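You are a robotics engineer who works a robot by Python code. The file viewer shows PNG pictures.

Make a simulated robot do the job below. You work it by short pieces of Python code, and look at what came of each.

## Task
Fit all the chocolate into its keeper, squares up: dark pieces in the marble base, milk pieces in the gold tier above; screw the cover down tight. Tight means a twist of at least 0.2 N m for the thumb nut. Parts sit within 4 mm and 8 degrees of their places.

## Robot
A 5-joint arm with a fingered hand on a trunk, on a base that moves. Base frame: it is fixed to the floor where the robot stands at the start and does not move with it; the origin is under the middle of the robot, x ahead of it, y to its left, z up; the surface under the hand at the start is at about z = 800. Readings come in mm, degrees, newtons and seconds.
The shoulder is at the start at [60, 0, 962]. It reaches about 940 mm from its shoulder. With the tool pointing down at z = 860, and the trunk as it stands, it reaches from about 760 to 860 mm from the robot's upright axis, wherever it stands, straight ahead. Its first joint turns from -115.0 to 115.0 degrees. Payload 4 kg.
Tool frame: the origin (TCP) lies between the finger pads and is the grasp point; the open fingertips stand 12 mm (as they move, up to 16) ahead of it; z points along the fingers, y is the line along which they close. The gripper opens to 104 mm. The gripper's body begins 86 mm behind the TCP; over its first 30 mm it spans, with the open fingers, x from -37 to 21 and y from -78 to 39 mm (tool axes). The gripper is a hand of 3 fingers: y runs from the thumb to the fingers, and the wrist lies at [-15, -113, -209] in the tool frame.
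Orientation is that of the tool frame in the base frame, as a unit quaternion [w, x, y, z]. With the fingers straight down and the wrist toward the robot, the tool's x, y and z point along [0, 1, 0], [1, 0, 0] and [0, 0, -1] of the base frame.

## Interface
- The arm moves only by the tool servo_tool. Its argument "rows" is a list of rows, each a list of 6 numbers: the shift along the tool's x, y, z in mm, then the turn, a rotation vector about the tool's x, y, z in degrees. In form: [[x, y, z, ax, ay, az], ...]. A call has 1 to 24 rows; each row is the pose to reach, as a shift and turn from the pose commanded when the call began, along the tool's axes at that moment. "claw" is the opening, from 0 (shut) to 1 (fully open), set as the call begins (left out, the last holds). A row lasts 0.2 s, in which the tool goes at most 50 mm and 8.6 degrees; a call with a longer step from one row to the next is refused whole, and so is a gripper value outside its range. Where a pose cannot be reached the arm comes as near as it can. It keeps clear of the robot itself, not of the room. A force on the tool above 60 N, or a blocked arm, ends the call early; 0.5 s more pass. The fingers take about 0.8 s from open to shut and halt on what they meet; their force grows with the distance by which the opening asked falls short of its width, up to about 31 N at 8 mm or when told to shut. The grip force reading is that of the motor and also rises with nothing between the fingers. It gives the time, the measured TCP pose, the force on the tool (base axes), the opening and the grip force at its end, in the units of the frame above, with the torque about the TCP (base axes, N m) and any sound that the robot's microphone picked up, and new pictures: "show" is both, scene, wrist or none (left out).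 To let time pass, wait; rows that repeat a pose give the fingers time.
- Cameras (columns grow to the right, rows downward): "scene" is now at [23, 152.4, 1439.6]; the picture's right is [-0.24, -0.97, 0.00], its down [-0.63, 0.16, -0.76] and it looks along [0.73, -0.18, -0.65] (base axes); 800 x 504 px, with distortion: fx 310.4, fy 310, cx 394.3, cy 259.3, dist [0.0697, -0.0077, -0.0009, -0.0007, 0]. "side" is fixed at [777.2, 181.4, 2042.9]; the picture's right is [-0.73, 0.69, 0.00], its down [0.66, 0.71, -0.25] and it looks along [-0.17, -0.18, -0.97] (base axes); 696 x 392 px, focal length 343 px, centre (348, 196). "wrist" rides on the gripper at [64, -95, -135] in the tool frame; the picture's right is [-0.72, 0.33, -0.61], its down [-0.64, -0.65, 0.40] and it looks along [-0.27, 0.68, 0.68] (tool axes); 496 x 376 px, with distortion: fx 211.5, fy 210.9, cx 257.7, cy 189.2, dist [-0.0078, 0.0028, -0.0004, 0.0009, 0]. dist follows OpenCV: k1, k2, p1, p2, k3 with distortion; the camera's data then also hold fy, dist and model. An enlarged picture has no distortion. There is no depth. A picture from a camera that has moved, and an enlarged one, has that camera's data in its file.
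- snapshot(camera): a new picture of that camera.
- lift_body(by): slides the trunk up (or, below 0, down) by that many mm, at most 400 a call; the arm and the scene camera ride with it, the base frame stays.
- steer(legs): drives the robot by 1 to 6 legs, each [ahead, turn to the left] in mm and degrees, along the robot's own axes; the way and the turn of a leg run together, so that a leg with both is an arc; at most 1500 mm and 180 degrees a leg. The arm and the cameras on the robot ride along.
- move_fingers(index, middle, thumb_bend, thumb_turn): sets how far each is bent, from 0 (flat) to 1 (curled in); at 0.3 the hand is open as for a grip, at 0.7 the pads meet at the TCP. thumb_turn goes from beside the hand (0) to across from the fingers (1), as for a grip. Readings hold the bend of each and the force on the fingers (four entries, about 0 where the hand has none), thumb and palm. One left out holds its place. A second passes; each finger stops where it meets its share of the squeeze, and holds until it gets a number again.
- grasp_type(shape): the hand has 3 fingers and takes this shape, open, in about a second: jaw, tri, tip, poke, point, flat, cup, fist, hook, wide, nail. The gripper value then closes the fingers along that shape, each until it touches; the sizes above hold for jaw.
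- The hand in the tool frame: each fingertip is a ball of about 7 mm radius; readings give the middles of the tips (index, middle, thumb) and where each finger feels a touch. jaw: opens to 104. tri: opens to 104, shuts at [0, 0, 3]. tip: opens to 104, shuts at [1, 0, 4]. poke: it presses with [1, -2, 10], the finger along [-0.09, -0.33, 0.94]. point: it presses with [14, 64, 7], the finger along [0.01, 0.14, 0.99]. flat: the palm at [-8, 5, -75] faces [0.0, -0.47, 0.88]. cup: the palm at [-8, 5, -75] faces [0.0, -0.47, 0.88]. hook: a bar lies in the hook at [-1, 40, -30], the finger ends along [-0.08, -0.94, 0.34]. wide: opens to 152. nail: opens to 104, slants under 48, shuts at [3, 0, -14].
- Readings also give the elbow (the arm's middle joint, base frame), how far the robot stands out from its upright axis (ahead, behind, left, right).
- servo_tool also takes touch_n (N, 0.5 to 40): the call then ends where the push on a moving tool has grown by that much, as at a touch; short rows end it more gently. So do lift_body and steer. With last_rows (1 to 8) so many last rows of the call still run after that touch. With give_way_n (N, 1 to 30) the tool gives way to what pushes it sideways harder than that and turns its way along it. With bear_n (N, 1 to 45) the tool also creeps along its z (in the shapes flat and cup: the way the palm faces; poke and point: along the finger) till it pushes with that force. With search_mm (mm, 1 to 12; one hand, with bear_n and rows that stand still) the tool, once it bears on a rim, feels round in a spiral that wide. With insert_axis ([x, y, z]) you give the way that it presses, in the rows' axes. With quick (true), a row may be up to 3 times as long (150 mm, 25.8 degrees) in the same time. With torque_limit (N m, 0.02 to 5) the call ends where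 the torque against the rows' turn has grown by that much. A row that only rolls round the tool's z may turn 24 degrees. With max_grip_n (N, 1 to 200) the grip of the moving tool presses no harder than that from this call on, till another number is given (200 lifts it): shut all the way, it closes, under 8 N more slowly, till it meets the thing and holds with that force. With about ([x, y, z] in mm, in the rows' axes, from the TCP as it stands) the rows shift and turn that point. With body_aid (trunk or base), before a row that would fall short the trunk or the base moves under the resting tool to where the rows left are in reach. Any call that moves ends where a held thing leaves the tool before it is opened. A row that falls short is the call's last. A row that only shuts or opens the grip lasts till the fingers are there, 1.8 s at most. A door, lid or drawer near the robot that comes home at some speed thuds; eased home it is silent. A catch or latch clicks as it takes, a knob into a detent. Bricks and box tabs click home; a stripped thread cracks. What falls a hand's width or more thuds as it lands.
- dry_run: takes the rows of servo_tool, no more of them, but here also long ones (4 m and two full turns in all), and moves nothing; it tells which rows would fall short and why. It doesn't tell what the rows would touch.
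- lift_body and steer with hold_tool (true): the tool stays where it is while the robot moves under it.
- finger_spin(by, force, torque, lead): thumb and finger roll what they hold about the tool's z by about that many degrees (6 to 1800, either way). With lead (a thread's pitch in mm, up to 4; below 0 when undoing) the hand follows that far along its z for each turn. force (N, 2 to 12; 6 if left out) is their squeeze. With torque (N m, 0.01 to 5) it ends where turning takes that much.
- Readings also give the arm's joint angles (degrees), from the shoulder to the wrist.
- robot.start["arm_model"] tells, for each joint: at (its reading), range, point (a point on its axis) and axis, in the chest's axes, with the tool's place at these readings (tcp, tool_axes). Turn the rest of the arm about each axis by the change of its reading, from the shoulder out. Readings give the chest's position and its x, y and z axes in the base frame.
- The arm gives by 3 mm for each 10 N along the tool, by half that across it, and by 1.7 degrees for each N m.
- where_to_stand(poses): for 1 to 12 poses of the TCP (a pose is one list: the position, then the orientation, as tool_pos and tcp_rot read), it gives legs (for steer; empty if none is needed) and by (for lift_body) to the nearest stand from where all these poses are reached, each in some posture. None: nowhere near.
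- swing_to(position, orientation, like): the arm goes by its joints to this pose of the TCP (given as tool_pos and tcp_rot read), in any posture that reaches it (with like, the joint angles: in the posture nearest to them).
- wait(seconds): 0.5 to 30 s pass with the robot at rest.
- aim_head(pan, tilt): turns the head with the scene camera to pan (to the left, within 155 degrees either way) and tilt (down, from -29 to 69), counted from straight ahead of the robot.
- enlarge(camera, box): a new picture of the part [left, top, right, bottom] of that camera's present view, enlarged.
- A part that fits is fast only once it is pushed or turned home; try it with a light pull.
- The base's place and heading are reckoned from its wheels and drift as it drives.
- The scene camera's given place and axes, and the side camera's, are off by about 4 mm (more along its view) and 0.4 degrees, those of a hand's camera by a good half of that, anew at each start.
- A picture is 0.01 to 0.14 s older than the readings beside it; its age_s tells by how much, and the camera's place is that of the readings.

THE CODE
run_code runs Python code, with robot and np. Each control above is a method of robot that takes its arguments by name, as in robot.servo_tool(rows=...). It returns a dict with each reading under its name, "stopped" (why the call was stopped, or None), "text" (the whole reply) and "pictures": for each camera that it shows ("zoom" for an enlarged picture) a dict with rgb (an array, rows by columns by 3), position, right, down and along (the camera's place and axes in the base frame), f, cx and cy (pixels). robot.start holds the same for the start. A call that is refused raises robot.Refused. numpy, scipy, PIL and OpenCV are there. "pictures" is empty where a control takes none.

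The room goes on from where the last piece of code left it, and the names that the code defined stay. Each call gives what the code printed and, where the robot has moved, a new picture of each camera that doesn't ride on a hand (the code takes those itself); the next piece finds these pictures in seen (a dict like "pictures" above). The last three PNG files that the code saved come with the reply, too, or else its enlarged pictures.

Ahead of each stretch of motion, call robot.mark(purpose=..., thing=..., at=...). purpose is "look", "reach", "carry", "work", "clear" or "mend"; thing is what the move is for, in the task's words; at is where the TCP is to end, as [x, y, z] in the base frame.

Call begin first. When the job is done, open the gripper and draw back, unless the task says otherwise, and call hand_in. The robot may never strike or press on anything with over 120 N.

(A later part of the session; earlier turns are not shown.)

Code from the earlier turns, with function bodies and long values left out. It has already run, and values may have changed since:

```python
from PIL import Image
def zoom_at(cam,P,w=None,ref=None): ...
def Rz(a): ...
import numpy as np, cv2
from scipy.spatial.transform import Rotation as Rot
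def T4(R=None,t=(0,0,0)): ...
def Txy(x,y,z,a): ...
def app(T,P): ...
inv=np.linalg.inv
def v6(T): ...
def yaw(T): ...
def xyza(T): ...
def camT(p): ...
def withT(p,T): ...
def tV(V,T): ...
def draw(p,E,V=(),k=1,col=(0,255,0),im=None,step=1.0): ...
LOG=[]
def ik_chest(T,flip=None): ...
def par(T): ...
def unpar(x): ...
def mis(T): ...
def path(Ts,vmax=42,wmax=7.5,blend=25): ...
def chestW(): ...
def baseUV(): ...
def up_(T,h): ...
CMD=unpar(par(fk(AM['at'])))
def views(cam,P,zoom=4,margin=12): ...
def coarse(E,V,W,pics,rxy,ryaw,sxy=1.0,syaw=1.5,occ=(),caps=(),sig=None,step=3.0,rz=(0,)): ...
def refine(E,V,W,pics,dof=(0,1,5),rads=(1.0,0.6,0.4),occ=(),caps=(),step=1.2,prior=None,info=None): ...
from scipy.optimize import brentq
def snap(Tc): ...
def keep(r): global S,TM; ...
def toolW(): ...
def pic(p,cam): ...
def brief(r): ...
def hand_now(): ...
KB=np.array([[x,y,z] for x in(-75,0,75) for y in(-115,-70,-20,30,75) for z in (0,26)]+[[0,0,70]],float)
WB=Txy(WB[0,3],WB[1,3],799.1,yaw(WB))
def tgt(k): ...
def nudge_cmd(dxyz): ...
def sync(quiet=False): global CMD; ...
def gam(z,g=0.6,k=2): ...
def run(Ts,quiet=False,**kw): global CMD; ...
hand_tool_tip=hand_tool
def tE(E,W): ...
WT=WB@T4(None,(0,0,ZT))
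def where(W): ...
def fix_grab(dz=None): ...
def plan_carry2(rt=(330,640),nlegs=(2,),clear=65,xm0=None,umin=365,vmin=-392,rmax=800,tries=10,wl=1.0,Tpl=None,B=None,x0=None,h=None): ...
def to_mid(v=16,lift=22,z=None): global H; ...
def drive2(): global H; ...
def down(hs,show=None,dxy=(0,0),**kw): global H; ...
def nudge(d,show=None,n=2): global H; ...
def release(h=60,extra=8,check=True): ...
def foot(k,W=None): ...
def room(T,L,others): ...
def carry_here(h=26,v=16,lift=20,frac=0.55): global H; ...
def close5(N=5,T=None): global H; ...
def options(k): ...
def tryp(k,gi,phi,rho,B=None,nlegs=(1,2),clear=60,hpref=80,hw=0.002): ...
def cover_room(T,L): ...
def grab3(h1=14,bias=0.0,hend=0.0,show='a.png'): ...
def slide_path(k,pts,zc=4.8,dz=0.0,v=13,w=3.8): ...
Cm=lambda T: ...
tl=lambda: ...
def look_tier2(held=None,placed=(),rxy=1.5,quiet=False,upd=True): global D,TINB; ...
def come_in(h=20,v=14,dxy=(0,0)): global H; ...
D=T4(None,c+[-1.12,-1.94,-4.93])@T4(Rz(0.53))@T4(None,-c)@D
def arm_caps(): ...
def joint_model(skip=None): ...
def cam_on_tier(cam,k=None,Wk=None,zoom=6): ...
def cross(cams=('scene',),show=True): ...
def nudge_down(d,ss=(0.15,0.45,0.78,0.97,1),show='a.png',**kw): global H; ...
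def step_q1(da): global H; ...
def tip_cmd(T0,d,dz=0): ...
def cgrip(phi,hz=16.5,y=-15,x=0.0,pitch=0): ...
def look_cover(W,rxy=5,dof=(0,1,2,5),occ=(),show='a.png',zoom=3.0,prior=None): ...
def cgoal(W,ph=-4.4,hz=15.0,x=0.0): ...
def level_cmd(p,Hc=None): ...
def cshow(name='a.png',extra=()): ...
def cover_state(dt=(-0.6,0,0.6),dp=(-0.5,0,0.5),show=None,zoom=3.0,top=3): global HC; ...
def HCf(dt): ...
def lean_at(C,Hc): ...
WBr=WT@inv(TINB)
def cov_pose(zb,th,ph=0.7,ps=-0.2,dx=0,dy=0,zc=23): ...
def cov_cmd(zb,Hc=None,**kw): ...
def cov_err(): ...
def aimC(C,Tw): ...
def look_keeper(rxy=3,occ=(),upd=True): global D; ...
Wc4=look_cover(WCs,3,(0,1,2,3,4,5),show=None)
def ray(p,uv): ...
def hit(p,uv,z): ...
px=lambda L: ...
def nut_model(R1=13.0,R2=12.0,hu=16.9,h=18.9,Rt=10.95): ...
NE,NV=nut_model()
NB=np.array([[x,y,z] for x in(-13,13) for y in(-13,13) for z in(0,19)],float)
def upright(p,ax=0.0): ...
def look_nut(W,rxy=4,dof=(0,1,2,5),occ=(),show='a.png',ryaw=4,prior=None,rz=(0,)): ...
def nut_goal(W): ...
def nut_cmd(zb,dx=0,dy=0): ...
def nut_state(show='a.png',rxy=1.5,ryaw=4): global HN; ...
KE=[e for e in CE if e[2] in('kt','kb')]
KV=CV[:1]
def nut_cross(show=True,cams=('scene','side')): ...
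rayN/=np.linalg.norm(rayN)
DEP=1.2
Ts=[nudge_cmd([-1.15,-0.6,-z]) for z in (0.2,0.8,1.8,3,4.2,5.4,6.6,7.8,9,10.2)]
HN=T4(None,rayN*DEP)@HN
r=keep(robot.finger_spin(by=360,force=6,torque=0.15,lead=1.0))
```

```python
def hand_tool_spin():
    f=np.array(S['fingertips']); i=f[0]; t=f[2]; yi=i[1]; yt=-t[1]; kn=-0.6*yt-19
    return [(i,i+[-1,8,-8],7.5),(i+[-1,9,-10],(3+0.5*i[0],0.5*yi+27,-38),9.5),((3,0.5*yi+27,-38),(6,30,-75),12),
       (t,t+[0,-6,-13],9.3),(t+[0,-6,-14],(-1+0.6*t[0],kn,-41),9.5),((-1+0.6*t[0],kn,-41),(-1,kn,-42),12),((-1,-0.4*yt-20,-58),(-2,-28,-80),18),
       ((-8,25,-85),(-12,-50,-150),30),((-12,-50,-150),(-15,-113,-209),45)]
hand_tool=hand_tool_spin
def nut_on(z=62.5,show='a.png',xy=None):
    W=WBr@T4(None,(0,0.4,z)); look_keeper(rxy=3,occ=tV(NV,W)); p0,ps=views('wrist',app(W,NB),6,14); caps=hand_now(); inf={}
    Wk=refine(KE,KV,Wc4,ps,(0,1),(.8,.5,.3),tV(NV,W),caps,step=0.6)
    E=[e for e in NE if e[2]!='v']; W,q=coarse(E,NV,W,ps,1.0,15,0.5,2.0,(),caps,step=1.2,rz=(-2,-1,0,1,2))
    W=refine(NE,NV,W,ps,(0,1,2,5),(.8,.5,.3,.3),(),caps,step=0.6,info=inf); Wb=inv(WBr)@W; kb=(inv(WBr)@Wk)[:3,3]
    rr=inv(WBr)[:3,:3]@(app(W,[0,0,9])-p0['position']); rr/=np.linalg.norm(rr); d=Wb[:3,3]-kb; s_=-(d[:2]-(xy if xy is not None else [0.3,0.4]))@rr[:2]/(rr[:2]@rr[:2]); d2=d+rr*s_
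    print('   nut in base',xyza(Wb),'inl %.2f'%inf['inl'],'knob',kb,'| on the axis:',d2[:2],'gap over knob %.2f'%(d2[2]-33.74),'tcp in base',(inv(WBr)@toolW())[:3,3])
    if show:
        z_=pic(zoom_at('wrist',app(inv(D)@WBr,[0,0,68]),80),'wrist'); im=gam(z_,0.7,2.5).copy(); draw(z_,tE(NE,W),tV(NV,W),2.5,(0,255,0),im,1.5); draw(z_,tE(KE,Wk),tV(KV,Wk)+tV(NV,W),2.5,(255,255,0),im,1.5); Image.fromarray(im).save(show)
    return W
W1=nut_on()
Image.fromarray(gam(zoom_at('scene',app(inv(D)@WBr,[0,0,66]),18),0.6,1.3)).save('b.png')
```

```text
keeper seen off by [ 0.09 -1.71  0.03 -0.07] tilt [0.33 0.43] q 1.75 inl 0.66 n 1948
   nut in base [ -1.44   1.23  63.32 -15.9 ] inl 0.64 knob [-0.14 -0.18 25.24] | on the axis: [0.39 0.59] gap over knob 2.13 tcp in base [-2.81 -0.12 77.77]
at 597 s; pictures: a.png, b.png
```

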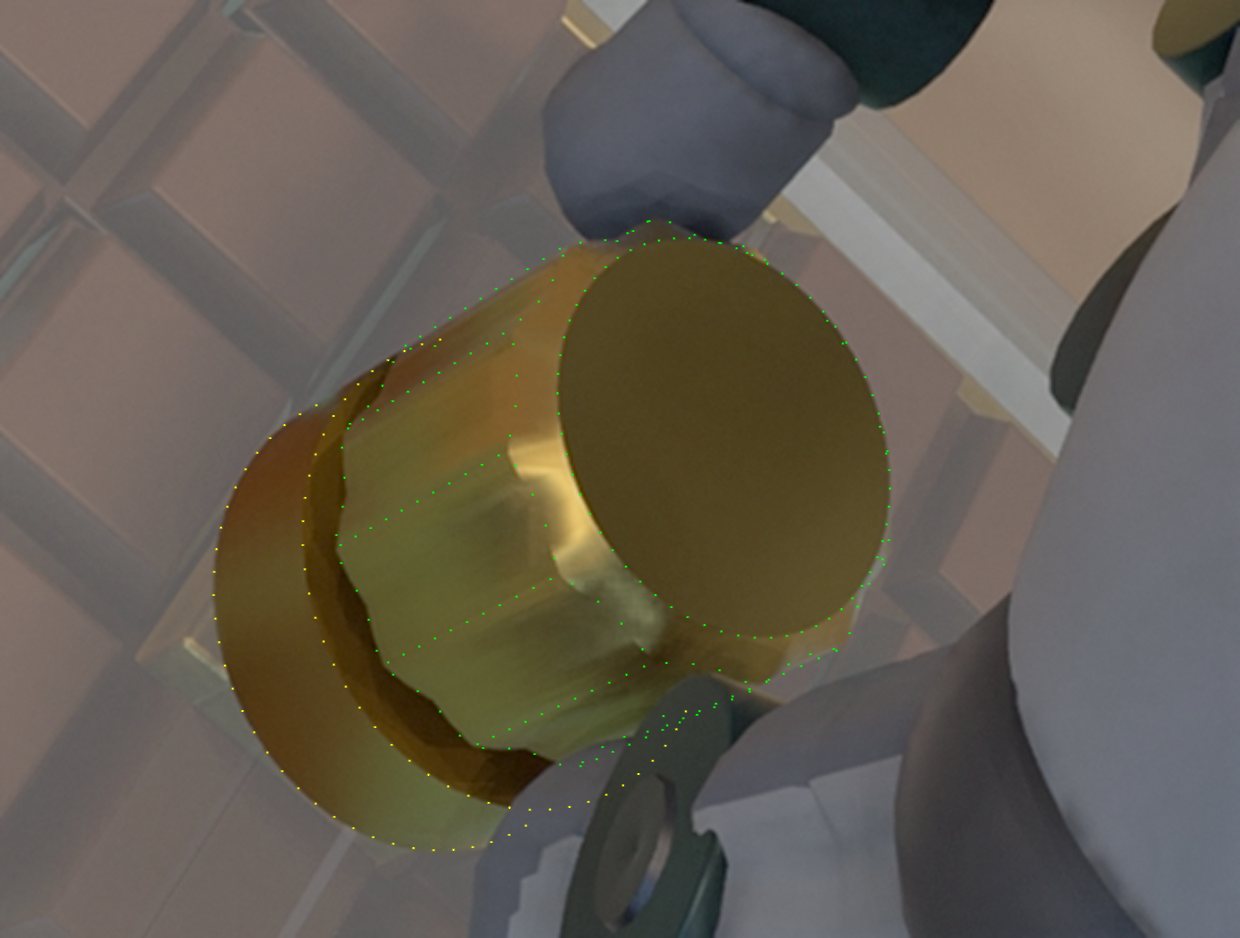

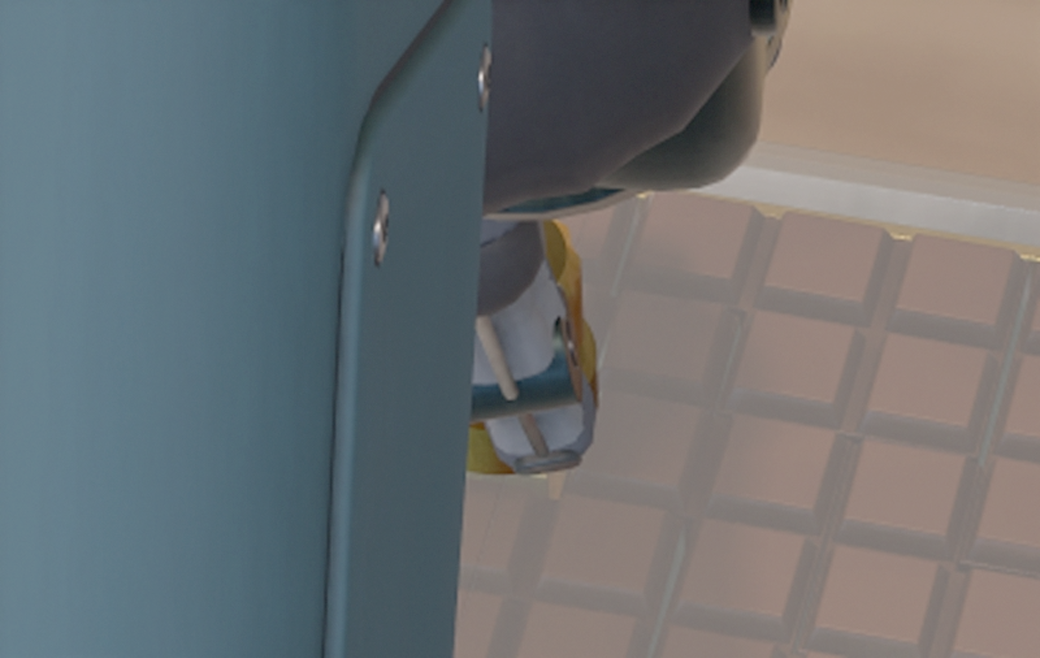

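```python
r=keep(robot.finger_spin(by=1080,force=8,torque=0.12,lead=1.2)); brief(r); print(r['torque'],r['fingertips']); sync()
W2=nut_on(61)
```

```text
t 643.2 stop the wrist has no room to roll F [-0.06, -0.46, 0.08] w 22.2 grip 9.3 ff [8.2, 0.0, 0.0, 0.0, 8.0, 0.0] q [80.4, 28.4, 0.0, 128.7, 0.0, -15.5, 1.2] touch [[0.8, 13.1, 3.0], None, [0.3, -11.5, 2.5]]
    ['fingers rolled: 779.0', 'strokes: 19']
[-0.02, 0.03, 0.0] [[0.3, 18.0, 3.2], [-9.2, -2.4, -58.8], [0.8, -16.6, 2.9]]
   sync [ 0.23 -0.08  2.52 -0.01  0.01  0.  ] rms 0.27 mis -0.17 track [-1.81  4.64 -0.04 -0.1  -0.07 -0.06] tips [  1.   18.    4.   -9.   -2.  -59.    1.  -16.9   2.9]
   keeper seen off by [1.28 0.93 0.19 0.02] tilt [0.28 0.39] q 1.82 inl 0.63 n 1989
   nut in base [ -1.19   1.12  60.37 -12.62] inl 0.67 knob [-0.11 -0.15 25.24] | on the axis: [0.38 0.56] gap over knob -0.51 tcp in base [-2.24 -0.39 74.66]
at 643 s; pictures: scene, side, a.png
```

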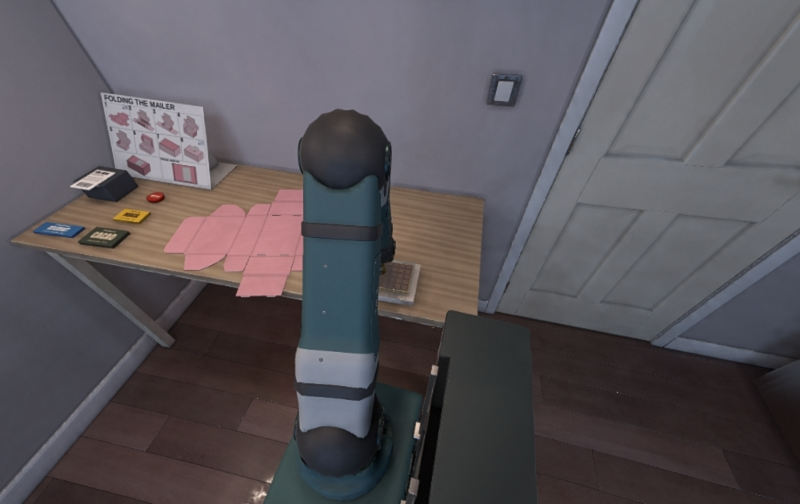

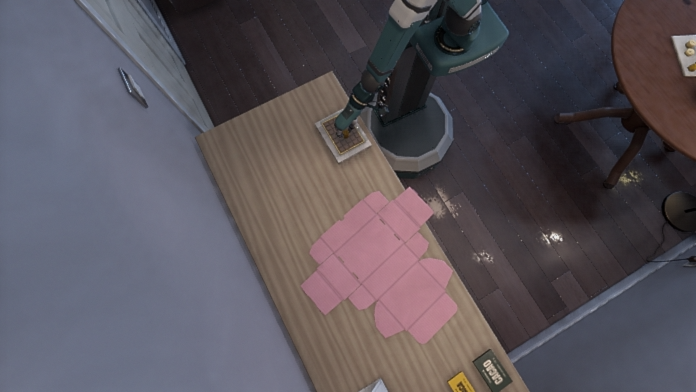

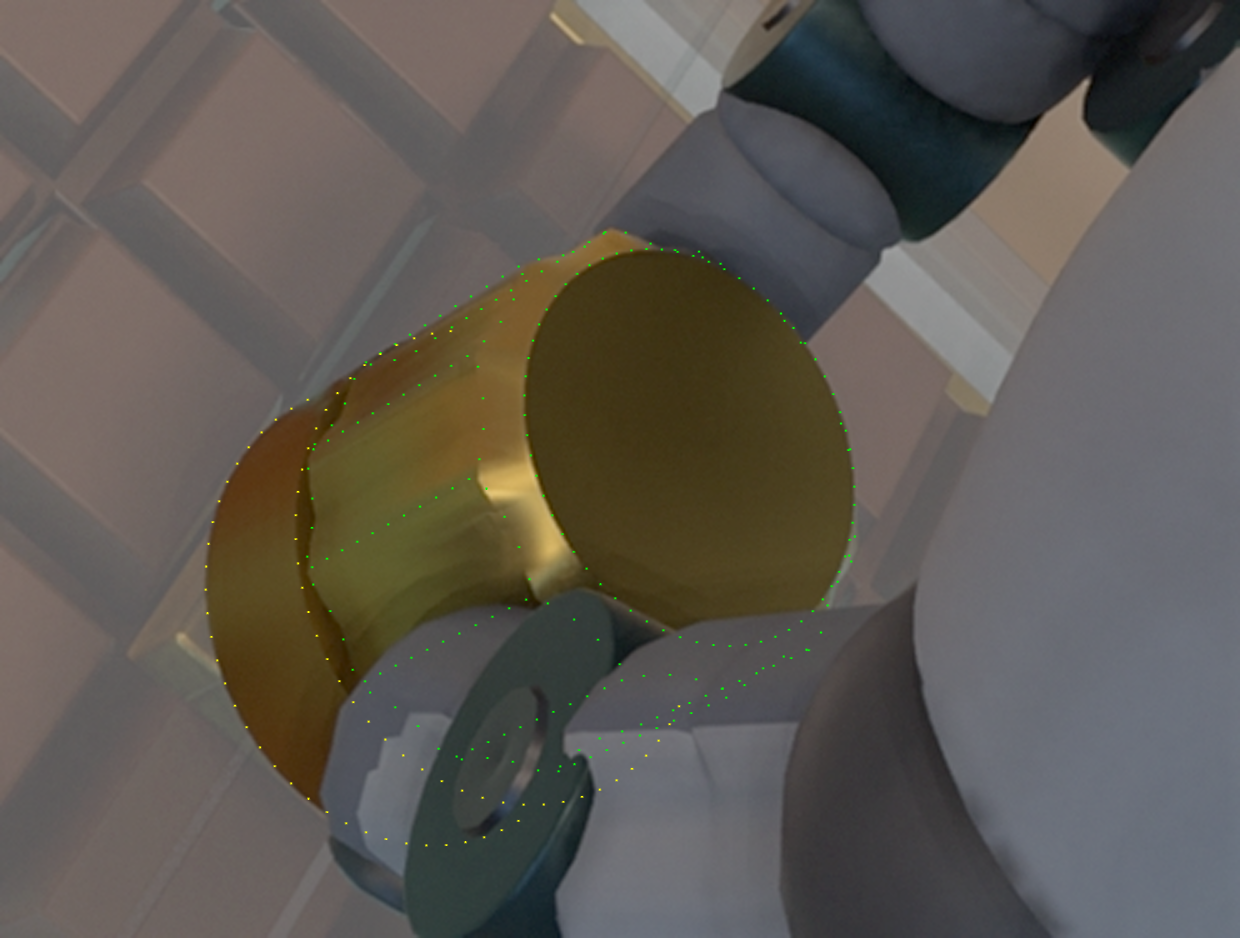

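```python
print([ (r_['time_s'],r_['torque']) for r_ in LOG[-8:]])
r=run([CMD,CMD,CMD],claw=0.0,max_grip_n=200); print(r['torque'],r['fingertips'])
PIV=np.array([0.5,1.4,2.9]); T00=CMD.copy(); m0=mis(T00)
def roll_cmd(d,T0=None,off=(0,0,0)):
    T0=T00 if T0 is None else T0; p=app(T0,PIV); ax=T0[:3,1]*[1,1,0]; ax/=np.linalg.norm(ax); o=chestW()[:3,:3].T@WB[:3,:3]@np.array(off,float)
    F=lambda a:T4(None,p+o)@T4(Rz(a))@T4(Rot.from_rotvec(ax*d,degrees=True).as_matrix())@T4(None,-p)@T0
    a=brentq(lambda a:mis(F(a)),-60,60); return snap(F(a)),a
for d in(0,3,6,12,20,26): T,a=roll_cmd(d); print(d,round(a,1),ik_chest(T)[0])
```

```text
[(567.4, [0.0, -0.02, -0.03]), (569.1, [0.0, -0.02, -0.01]), (570.1, [0.0, 0.02, -0.04]), (572.9, [-0.02, 0.01, 0.01]), (574.3, [0.02, 0.02, 0.01]), (576.9, [0.01, 0.02, 0.03]), (597.4, [-0.03, 0.04, -0.01]), (643.2, [-0.02, 0.03, 0.0])]
  t 644.7 stop None F [-0.55, -0.69, 0.04] w 18.2 grip 31.0 ff [28.9, 0.1, 0.0, 0.0, 28.9, 0.0] q [80.3, 28.4, 0.0, 128.8, 0.0, -15.5, 1.3] touch [[1.0, 14.4, 2.9], None, [0.1, -11.4, 2.8]]
   track err (world) [ 3.69 -1.51  0.23] [-0.11  0.   -0.07]
[-0.04, -0.01, -0.05] [[0.0, 17.0, 2.8], [-8.9, -3.3, -59.5], [0.6, -15.7, 3.4]]
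0 0.2 [ 80.18  28.26   0.   128.63   0.   -15.1    1.39]
3 -3.9 [ 80.53  28.3    0.   128.97   0.   -15.64   6.23]
6 -8.0 [ 80.85  28.36   0.   129.47   0.   -16.55  11.01]
12 -15.8 [ 81.43  28.58   0.   130.87   0.   -19.44  20.27]
20 -24.9 [ 82.02  29.27   0.   133.28   0.   -25.31  31.64]
26 -30.7 [ 82.34  30.27   0.   135.25   0.   -31.    39.32]
at 645 s; pictures: scene, side
```

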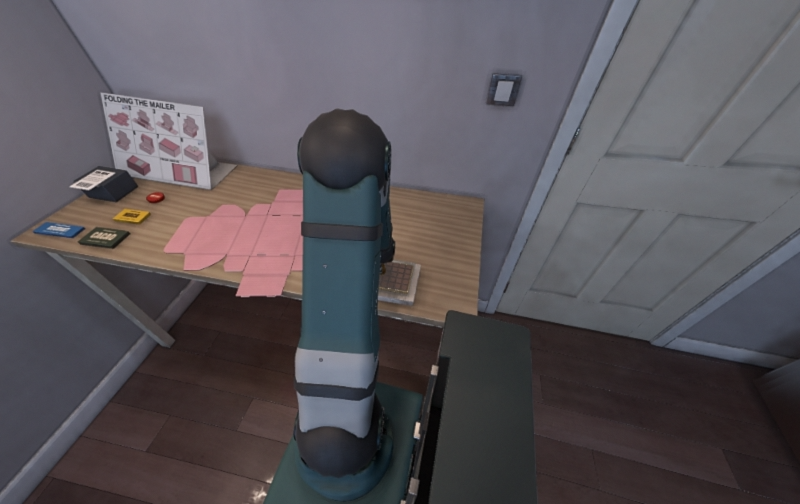

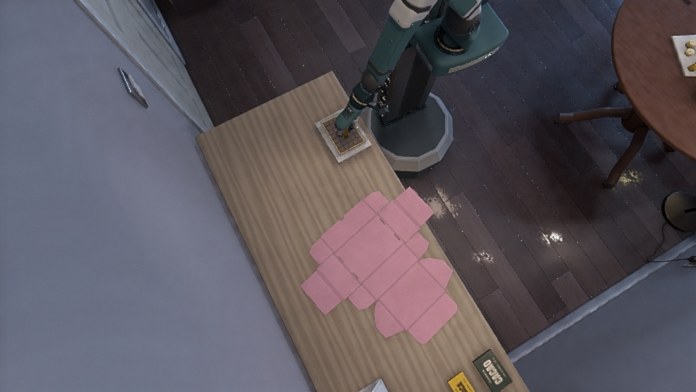

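```python
def nut_yaw(y0,show='a.png'):
    look_keeper(rxy=3,occ=tV(NV,WBr@T4(None,(0,0,59)))); W=WBr@Txy(-0.6,0.9,59.7,y0); p0,ps=views('wrist',app(W,NB),6,14); caps=hand_now(); inf={}
    E=[e for e in NE if e[2]!='v']; W,q=coarse(E,NV,W,ps,1.5,14,0.5,2.0,(),caps,step=1.0); W=refine(NE,NV,W,ps,(0,1,2,5),(.8,.5,.3,.3),(),caps,step=0.6,info=inf)
    print('   nut',xyza(inv(WBr)@W),'inl %.2f'%inf['inl'],'hand yaw in base %.1f'%np.degrees(np.arctan2(*(inv(WBr)@toolW())[[1,0],1])),'robot',baseUV())
    if show:
        z_=pic(zoom_at('wrist',app(inv(D)@WBr,[0,0,68]),90),'wrist'); im=gam(z_,0.7,2.2).copy(); draw(z_,tE(NE,W),tV(NV,W),2.2,(0,255,0),im,1.5); Image.fromarray(im).save(show)
    return yaw(inv(WBr)@W)
hand_tool=hand_tool_tip
yN=nut_yaw(-12.6,None)
r=run([roll_cmd(d)[0] for d in (0.8,2.2,3.8,5.4,6.6,7,7)],torque_limit=0.35); print(r['torque'],r['fingertips'])
if r['stopped']: sync()
yN=nut_yaw(yN-4)
```

```text
keeper seen off by [ 0.1  -0.24 -0.03  0.  ] tilt [0.28 0.37] q 1.69 inl 0.65 n 1963
   nut [ -1.18   1.12  60.38 -12.49] inl 0.68 hand yaw in base 5.1 robot [ -38.46 -247.95   87.83]
  t 646.2 stop None F [-1.7, -3.2, 0.2] w 18.0 grip 31.3 ff [29.0, 0.0, 0.1, 0.0, 29.9, 0.1] q [81.0, 28.5, 0.0, 129.7, 0.0, -17.0, 12.8] touch [[1.4, 15.2, 2.7], None, [-2.9, -10.1, 0.8]]
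   track err (world) [ 2.44 -1.47 -0.22] [0.07 0.17 0.28]
[-0.02, -0.01, 0.0] [[1.1, 17.2, 3.8], [-8.9, -3.3, -59.5], [-2.8, -14.6, 1.6]]
   keeper seen off by [-1.39 -1.31 -0.45 -0.09] tilt [0.3  0.28] q 1.68 inl 0.67 n 2045
   nut [ -1.     1.08  60.25 -12.24] inl 0.74 hand yaw in base -4.7 robot [ -36.62 -246.97   87.94]
at 646 s; pictures: scene, side, a.png
```

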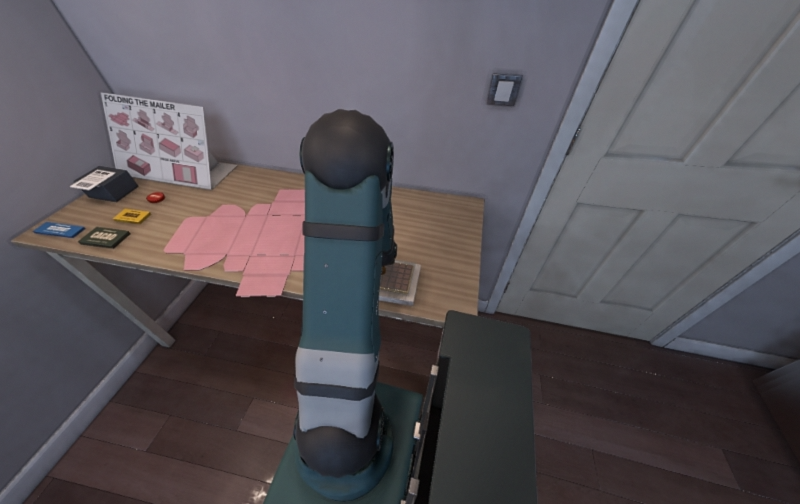

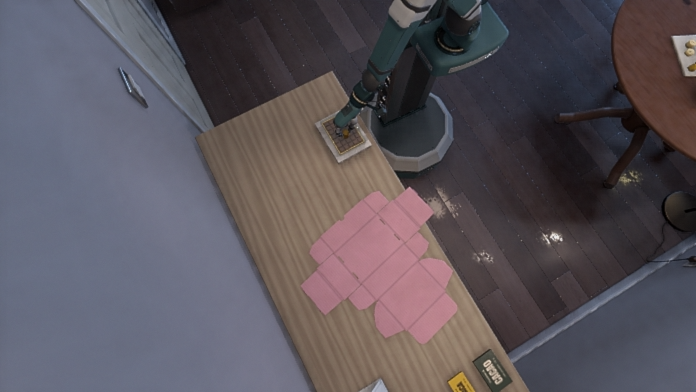

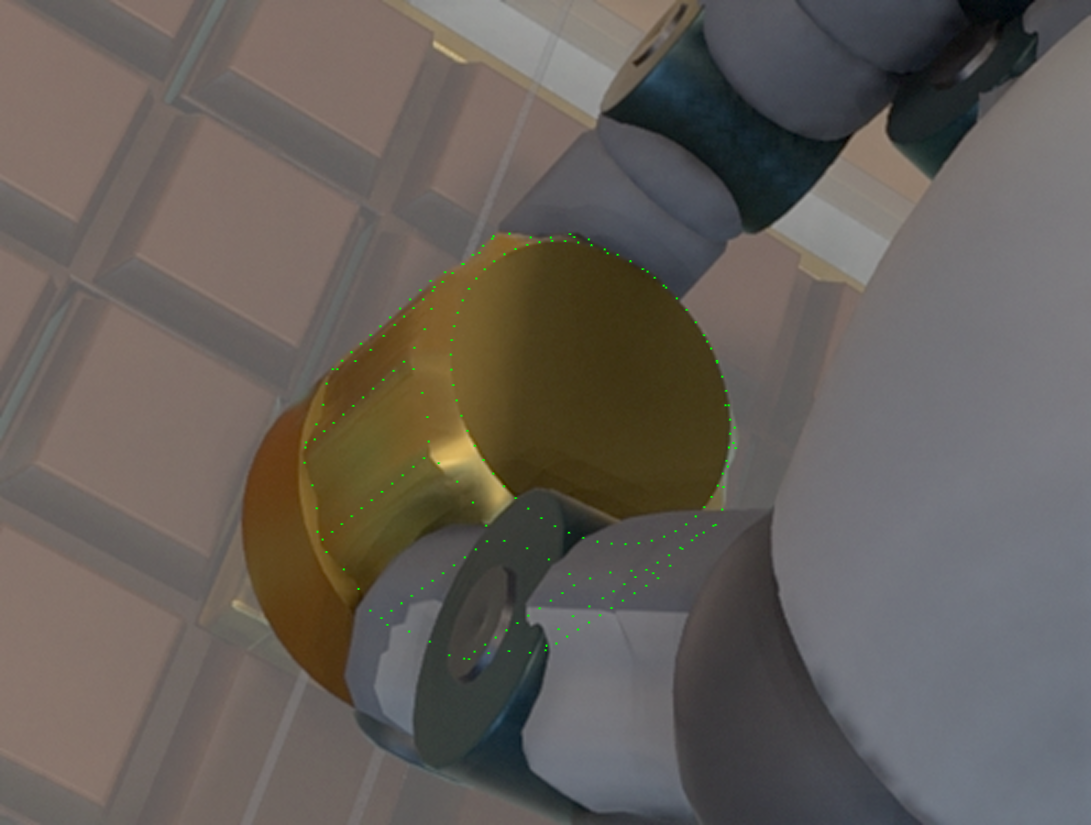

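```python
r=run([roll_cmd(d,off=(-0.03*d,-0.07*d,0))[0] for d in (8,10,12,14,15.5,16,16)],torque_limit=0.35); print(r['torque'],r['fingertips'])
if r['stopped']: sync()
yN=nut_yaw(yN-3)
```

```text
t 647.6 stop None F [-0.4, -2.7, -0.7] w 17.9 grip 30.9 ff [31.9, 0.0, 0.0, 0.0, 31.4, 0.0] q [81.7, 29.0, 0.0, 132.1, 0.0, -22.3, 25.8] touch [[1.7, 13.3, 3.0], None, [-4.1, -9.9, 0.5]]
   track err (world) [ 3.3  -0.43 -0.51] [ 0.03 -0.2  -0.36]
[-0.03, 0.08, 0.15] [[1.1, 17.2, 3.8], [-8.9, -3.3, -59.5], [-5.1, -13.8, 2.5]]
   keeper seen off by [ 0.38 -0.59 -0.28  0.06] tilt [0.33 0.5 ] q 1.72 inl 0.62 n 2029
   nut [ -0.91   0.98  59.98 -11.09] inl 0.73 hand yaw in base -15.6 robot [ -38.11 -245.98   87.87]
at 648 s; pictures: scene, side, a.png
```

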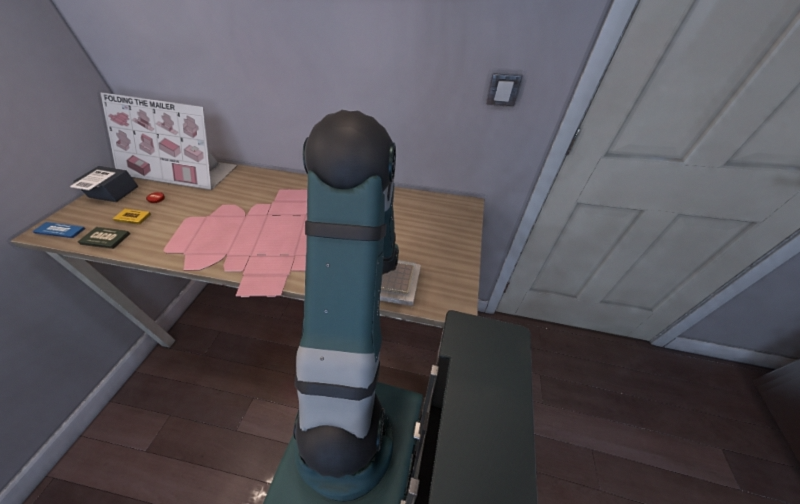

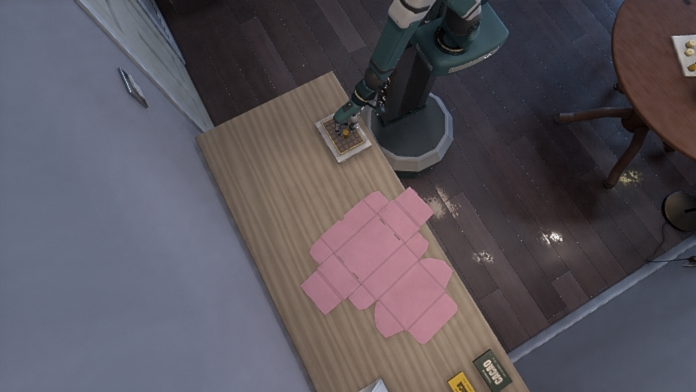

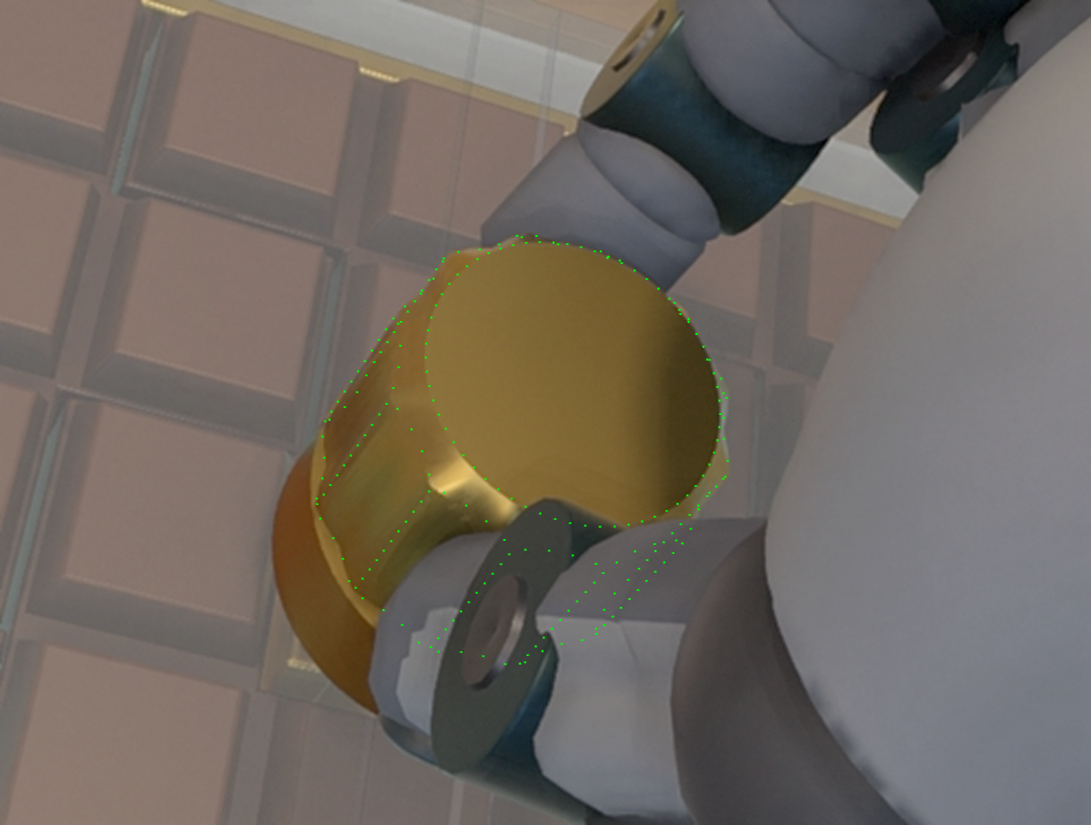

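```python
r=run([roll_cmd(d,off=(-0.03*d,-0.075*d,0))[0] for d in (17,18.8,20.6,22.2,23,23,23)],torque_limit=0.22); print(r['torque'],r['fingertips'])
if r['stopped']: sync()
yN=nut_yaw(yN-3)
```

```text
t 650.1 stop None F [1.32, -2.48, 0.0] w 17.4 grip 31.0 ff [32.8, 0.0, 0.0, 0.0, 30.5, 0.1] q [82.2, 29.8, 0.0, 134.4, 0.0, -28.3, 35.0] touch [[0.0, 14.0, 3.3], None, [-0.3, -10.0, 1.0]]
   track err (world) [4.27 1.02 0.96] [-0.03 -0.23 -0.64]
[-0.09, -0.07, 0.32] [[1.4, 17.6, 4.0], [-8.9, -3.3, -59.5], [-1.1, -13.9, 2.1]]
   keeper seen off by [ 1.45  0.83  1.24 -0.03] tilt [0.34 0.25] q 1.71 inl 0.55 n 1592
   nut [ -1.55   1.31  61.02 -19.54] inl 0.70 hand yaw in base -22.9 robot [ -37.73 -247.62   87.91]
at 650 s; pictures: scene, side, a.png
```

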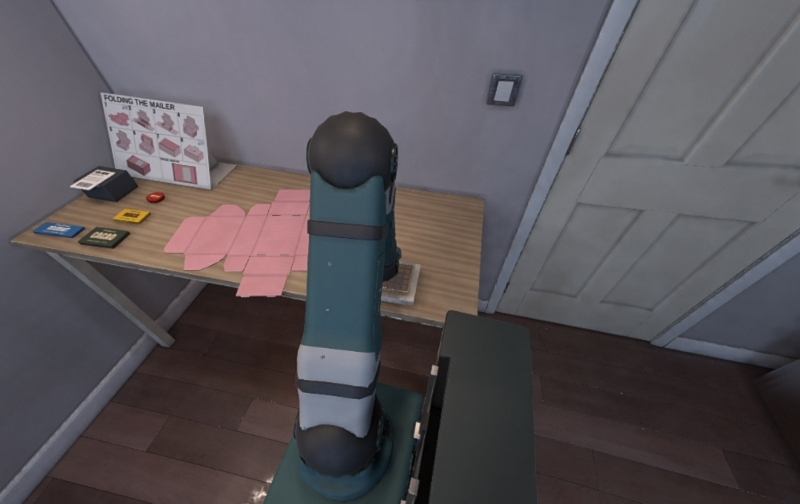

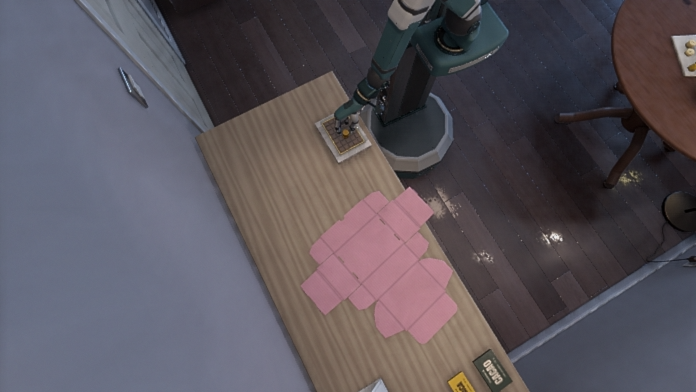

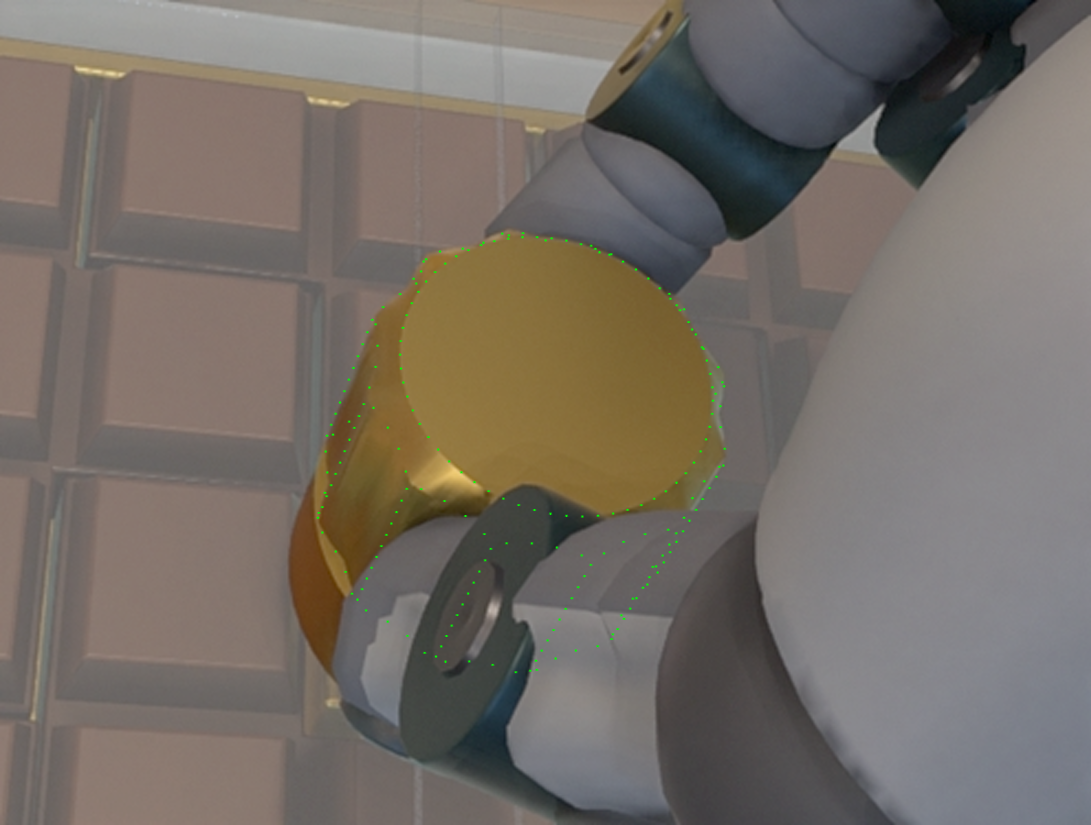

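```python
r=keep(robot.wait(seconds=0.5)); brief(r); print(r['torque'],r['fingertips'])
yN=nut_yaw(yN)
```

```text
t 650.6 stop None F [1.39, -3.89, 0.05] w 17.3 grip 30.8 ff [31.5, 0.1, 0.0, 0.0, 29.4, 0.1] q [82.2, 29.9, 0.0, 134.5, 0.0, -28.7, 35.1] touch [[0.2, 13.6, 2.9], None, [0.6, -10.1, 1.4]]
[-0.11, -0.08, 0.32] [[0.3, 17.8, 3.7], [-8.9, -3.3, -59.5], [1.2, -14.3, 3.1]]
   keeper seen off by [-0.26 -1.34 -0.51  0.14] tilt [0.25 0.12] q 1.70 inl 0.59 n 1566
   nut [ -1.27   1.21  60.71 -23.8 ] inl 0.73 hand yaw in base -23.1 robot [ -37.16 -245.93   87.77]
at 651 s; pictures: scene, side, a.png
```

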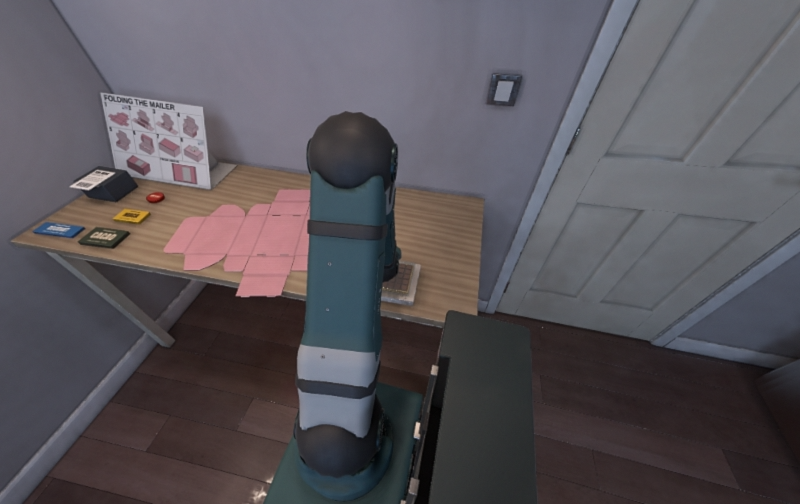

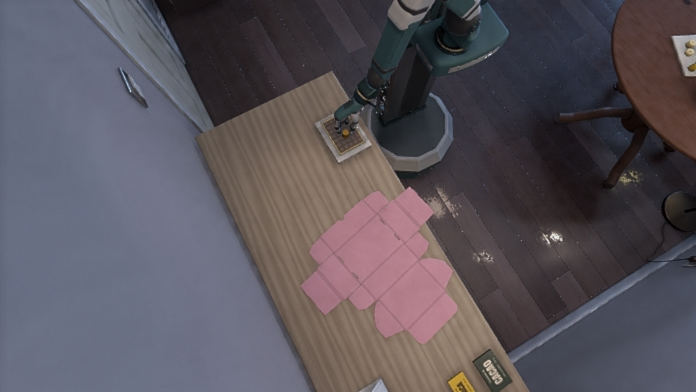

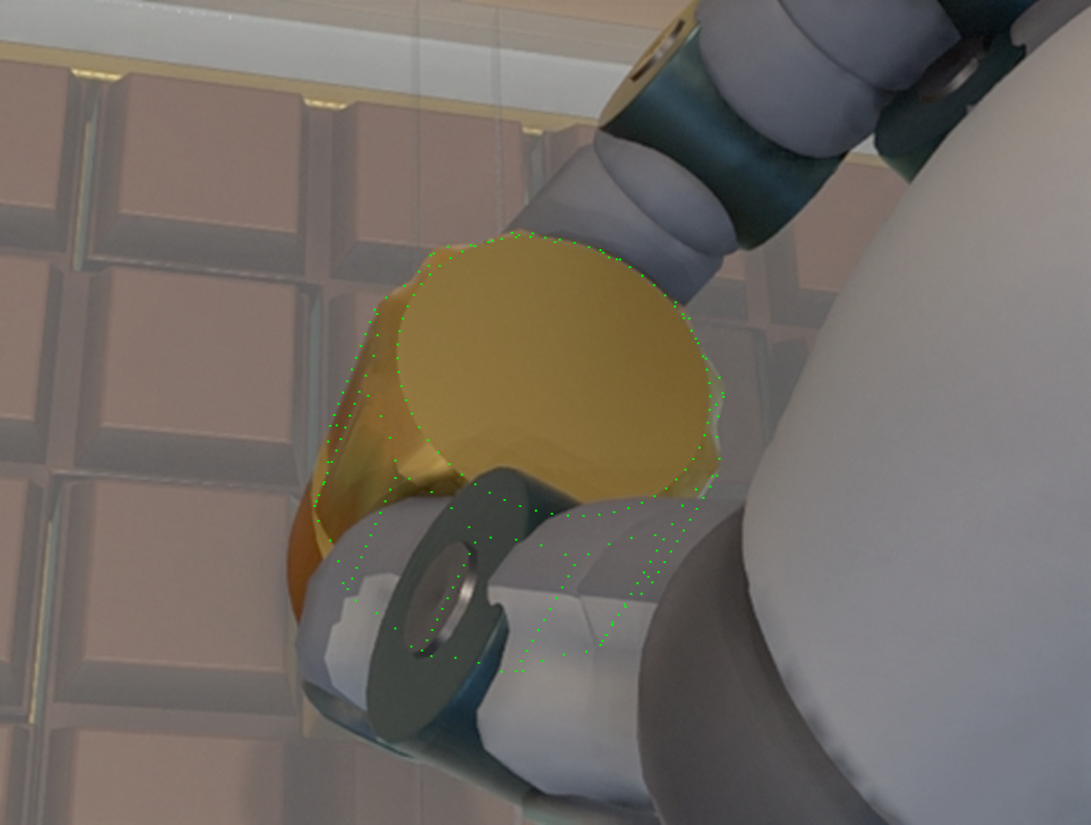

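```python
Tup=snap(up_(T00,140)); x0=par(CMD); x2=par(Tup); x2[1]+=9; x1=x0.copy(); x1[2]+=40
robot.mark(purpose='clear',thing='thumb nut',at=[float(a) for a in (inv(D)@toolW()@inv(CMD)@unpar(x2))[:3,3]])
T1=snap(up_(CMD,1.5))
r=run([CMD,CMD,CMD,T1]+path([T1,unpar(x1),unpar(x2)],vmax=30,blend=30),claw=1.0); print(r['text'][-300:])
yN=nut_yaw(yN,'a.png')
Wc5=look_cover(Wc4,2,(0,1,2,3,4,5),show=None); print('cover in base',v6(inv(WBr)@Wc5))
Image.fromarray(gam(zoom_at('wrist',app(inv(D)@WBr,[0,-20,35]),200),0.75,3)).save('b.png')
Image.fromarray(gam(zoom_at('scene',app(inv(D)@WBr,[0,-20,35]),90),0.75,1.8)).save('c.png')
```

```text
t 659.5 stop None F [-0.2, -0.1, 0.0] w 91.9 grip 0.0 ff [0.1, 0.1, 0.0, 0.1, 0.0, 0.0] q [71.3, 8.7, 0.0, 125.6, 0.0, 7.7, 1.5] touch None
   track err (world) [ 4.68 -0.3  -0.3 ] [ 0.17 -0.08 -0.02]
tool's z of: [0.0, 0.0]
trunk travel left (down, up): [-625.0, 365.0]
robot x, y, heading: [-83.6, -231.1, 72.5]
stands out: [286.0, 286.0, 326.0, 520.0]
chest position: [-86.4, -231.3, 1111.7]
chest axes: [[0.3025, 0.9532, 0.0], [-0.9532, 0.3025, 0.0], [0.0, 0.0, 1.0]]
head pan, tilt: [-74.9, 47.9]
   keeper seen off by [ 0.44  1.79 -0.98 -0.07] tilt [0.13 0.24] q 1.83 inl 0.59 n 1949
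Traceback (most recent call last):
  File "code337", line 5, in <module>
    yN=nut_yaw(yN,'a.png')
  File "code333", line 3, in nut_yaw
    E=[e for e in NE if e[2]!='v']; W,q=coarse(E,NV,W,ps,1.5,14,0.5,2.0,(),caps,step=1.0); W=refine(NE,NV,W,ps,(0,1,2,5),(.8,.5,.3,.3),(),caps,step=0.6,info=inf)
                                        ~~~~~~^^^^^^^^^^^^^^^^^^^^^^^^^^^^^^^^^^^^^^^^^^^
  File "code20", line 52, in coarse
    sc_+=np.sqrt(s_*np.linalg.norm(samp(gx,uv)*n[None,:,:1]+samp(gy,uv)*n[None,:,1:],axis=-1))*ok; cnt+=ok
                                   ~~~~^^^^^^^
  File "code8", line 90, in samp
    return cv2.remap(im,u[...,0],u[...,1],cv2.INTER_LINEAR,borderMode=cv2.BORDER_REPLICATE).reshape(-1,3)[:n].reshape(*sh,3)
           ~~~~~~~~~^^^^^^^^^^^^^^^^^^^^^^^^^^^^^^^^^^^^^^^^^^^^^^^^^^^^^^^^^^^^^^^^^^^^^^^
cv2.error: OpenCV(4.12.0) /io/opencv/modules/imgproc/src/imgwarp.cpp:1703: error: (-215:Assertion failed) !_map1.empty() in function 'remap'
at 661 s; pictures: scene, side, 4333_zoom.png, 4334_zoom.png, 4336_zoom.png
```

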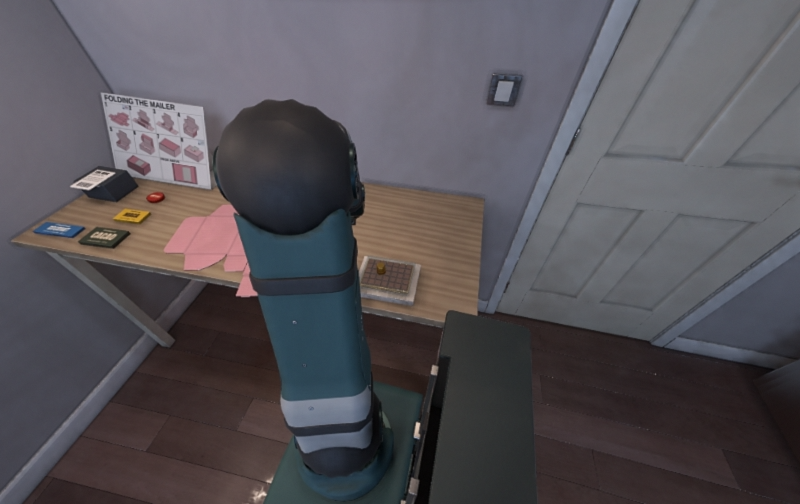

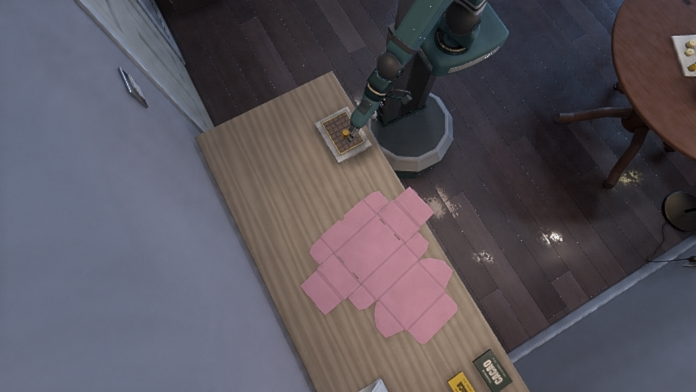

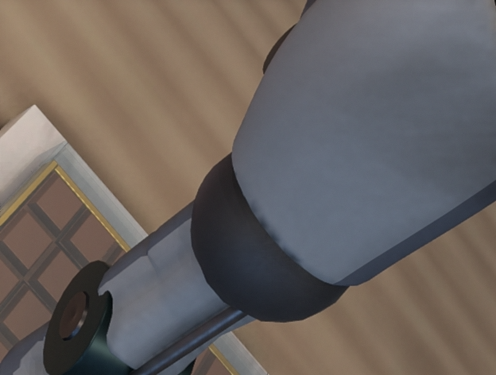

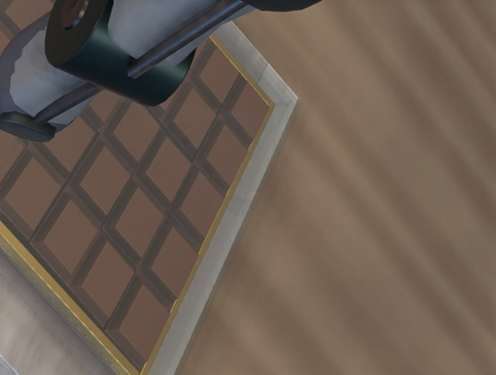

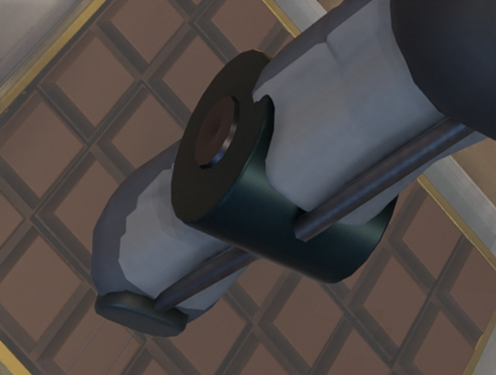

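```python
print(S['text'])
yaws={}
for cam,nm in(('scene','a.png'),('side','b.png')):
    P=app(WBr,[0,0,68]); p0,ps=views(cam,app(WB,KB),6,4); Ej,Vj=joint_model(None); Wn=WBr@Txy(0.1,0.3,59.0,-24); occ=tV(NV,Wn)+tV(KV,Wc4); caps=arm_caps()
    W,q=coarse(Ej,Vj,WT,ps,7,1,0.7,1.0,occ,hand_now()); W=refine(Ej,Vj,W,ps,(0,1,5),(1.2,.8,.6),occ,hand_now()); M=WT@inv(W); print(cam,xyza(W)-xyza(WT))
    ps=[withT(p,M@camT(p)) for p in views(cam,np.array([P]),6,2)[1]]; res=[]
    for y0 in(-39,-31.5,-24,-16.5):
        inf={}; W2=refine(NE,NV,WBr@Txy(0.1,0.3,59.0,y0),ps,(0,1,5),(1.2,.8,.6,.5),(),(),step=0.6,info=inf); res.append((inf['inl'],W2)); print('   ',xyza(inv(WBr)@W2),'inl %.2f'%inf['inl'])
    z=pic(zoom_at(cam,app(inv(D),P) if cam=='scene' else P,22),cam); z=withT(z,M@camT(z)); im=gam(z,0.7,1.6).copy(); W2=max(res,key=lambda t:t[0])[1]; draw(z,tE(NE,W2),tV(NV,W2),1.6,(0,255,0),im,2.0); Image.fromarray(im).save(nm)
Image.fromarray(gam(zoom_at('scene',app(inv(D)@WBr,[0,-20,35]),90),0.75,1.8)).save('c.png')
```

```text
time_s: 659.5
tool_pos: [416.7, -148.2, 1014.6]
tcp_rot: [0.0, 0.708, 0.706, 0.011]
force: [-0.2, -0.1, 0.0]
torque: [0.01, 0.01, 0.02]
width: 91.9
finger_force: 0.0
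shape: tip
bend: [0.31, 0.93, 0.34, 0.97]
finger forces: [0.1, 0.1, 0.0, 0.1, 0.0, 0.0]
fingertips: [[0.7, 58.0, 2.8], [-8.7, -4.0, -46.9], [0.0, -59.7, 2.2]]
joint angles: [71.3, 8.7, 0.0, 125.6, 0.0, 7.7, 1.5]
elbow: [18.9, -170.8, 1441.1]
joints allow a turn about the tool's z of: [0.0, 0.0]
trunk travel left (down, up): [-625.0, 365.0]
robot x, y, heading: [-83.6, -231.1, 72.5]
stands out: [286.0, 286.0, 326.0, 520.0]
chest position: [-86.4, -231.3, 1111.7]
chest axes: [[0.3025, 0.9532, 0.0], [-0.9532, 0.3025, 0.0], [0.0, 0.0, 1.0]]
head pan, tilt: [-74.9, 47.9]
scene [-1.51  1.07  0.    0.01]
    [  0.16   1.11  59.   -29.47] inl 0.37
    [  0.15   1.2   59.   -28.03] inl 0.39
    [  0.17   1.2   59.   -24.98] inl 0.41
    [  0.15   1.2   59.   -18.43] inl 0.34
side [-0.53 -0.62  0.   -0.34]
    [ -0.77   0.54  59.   -48.67] inl 0.30
    [ -0.7    0.53  59.   -26.7 ] inl 0.31
    [ -0.69   0.48  59.   -25.54] inl 0.27
    [ -0.76   0.51  59.   -19.63] inl 0.38
at 666 s; pictures: a.png, b.png, c.png
```

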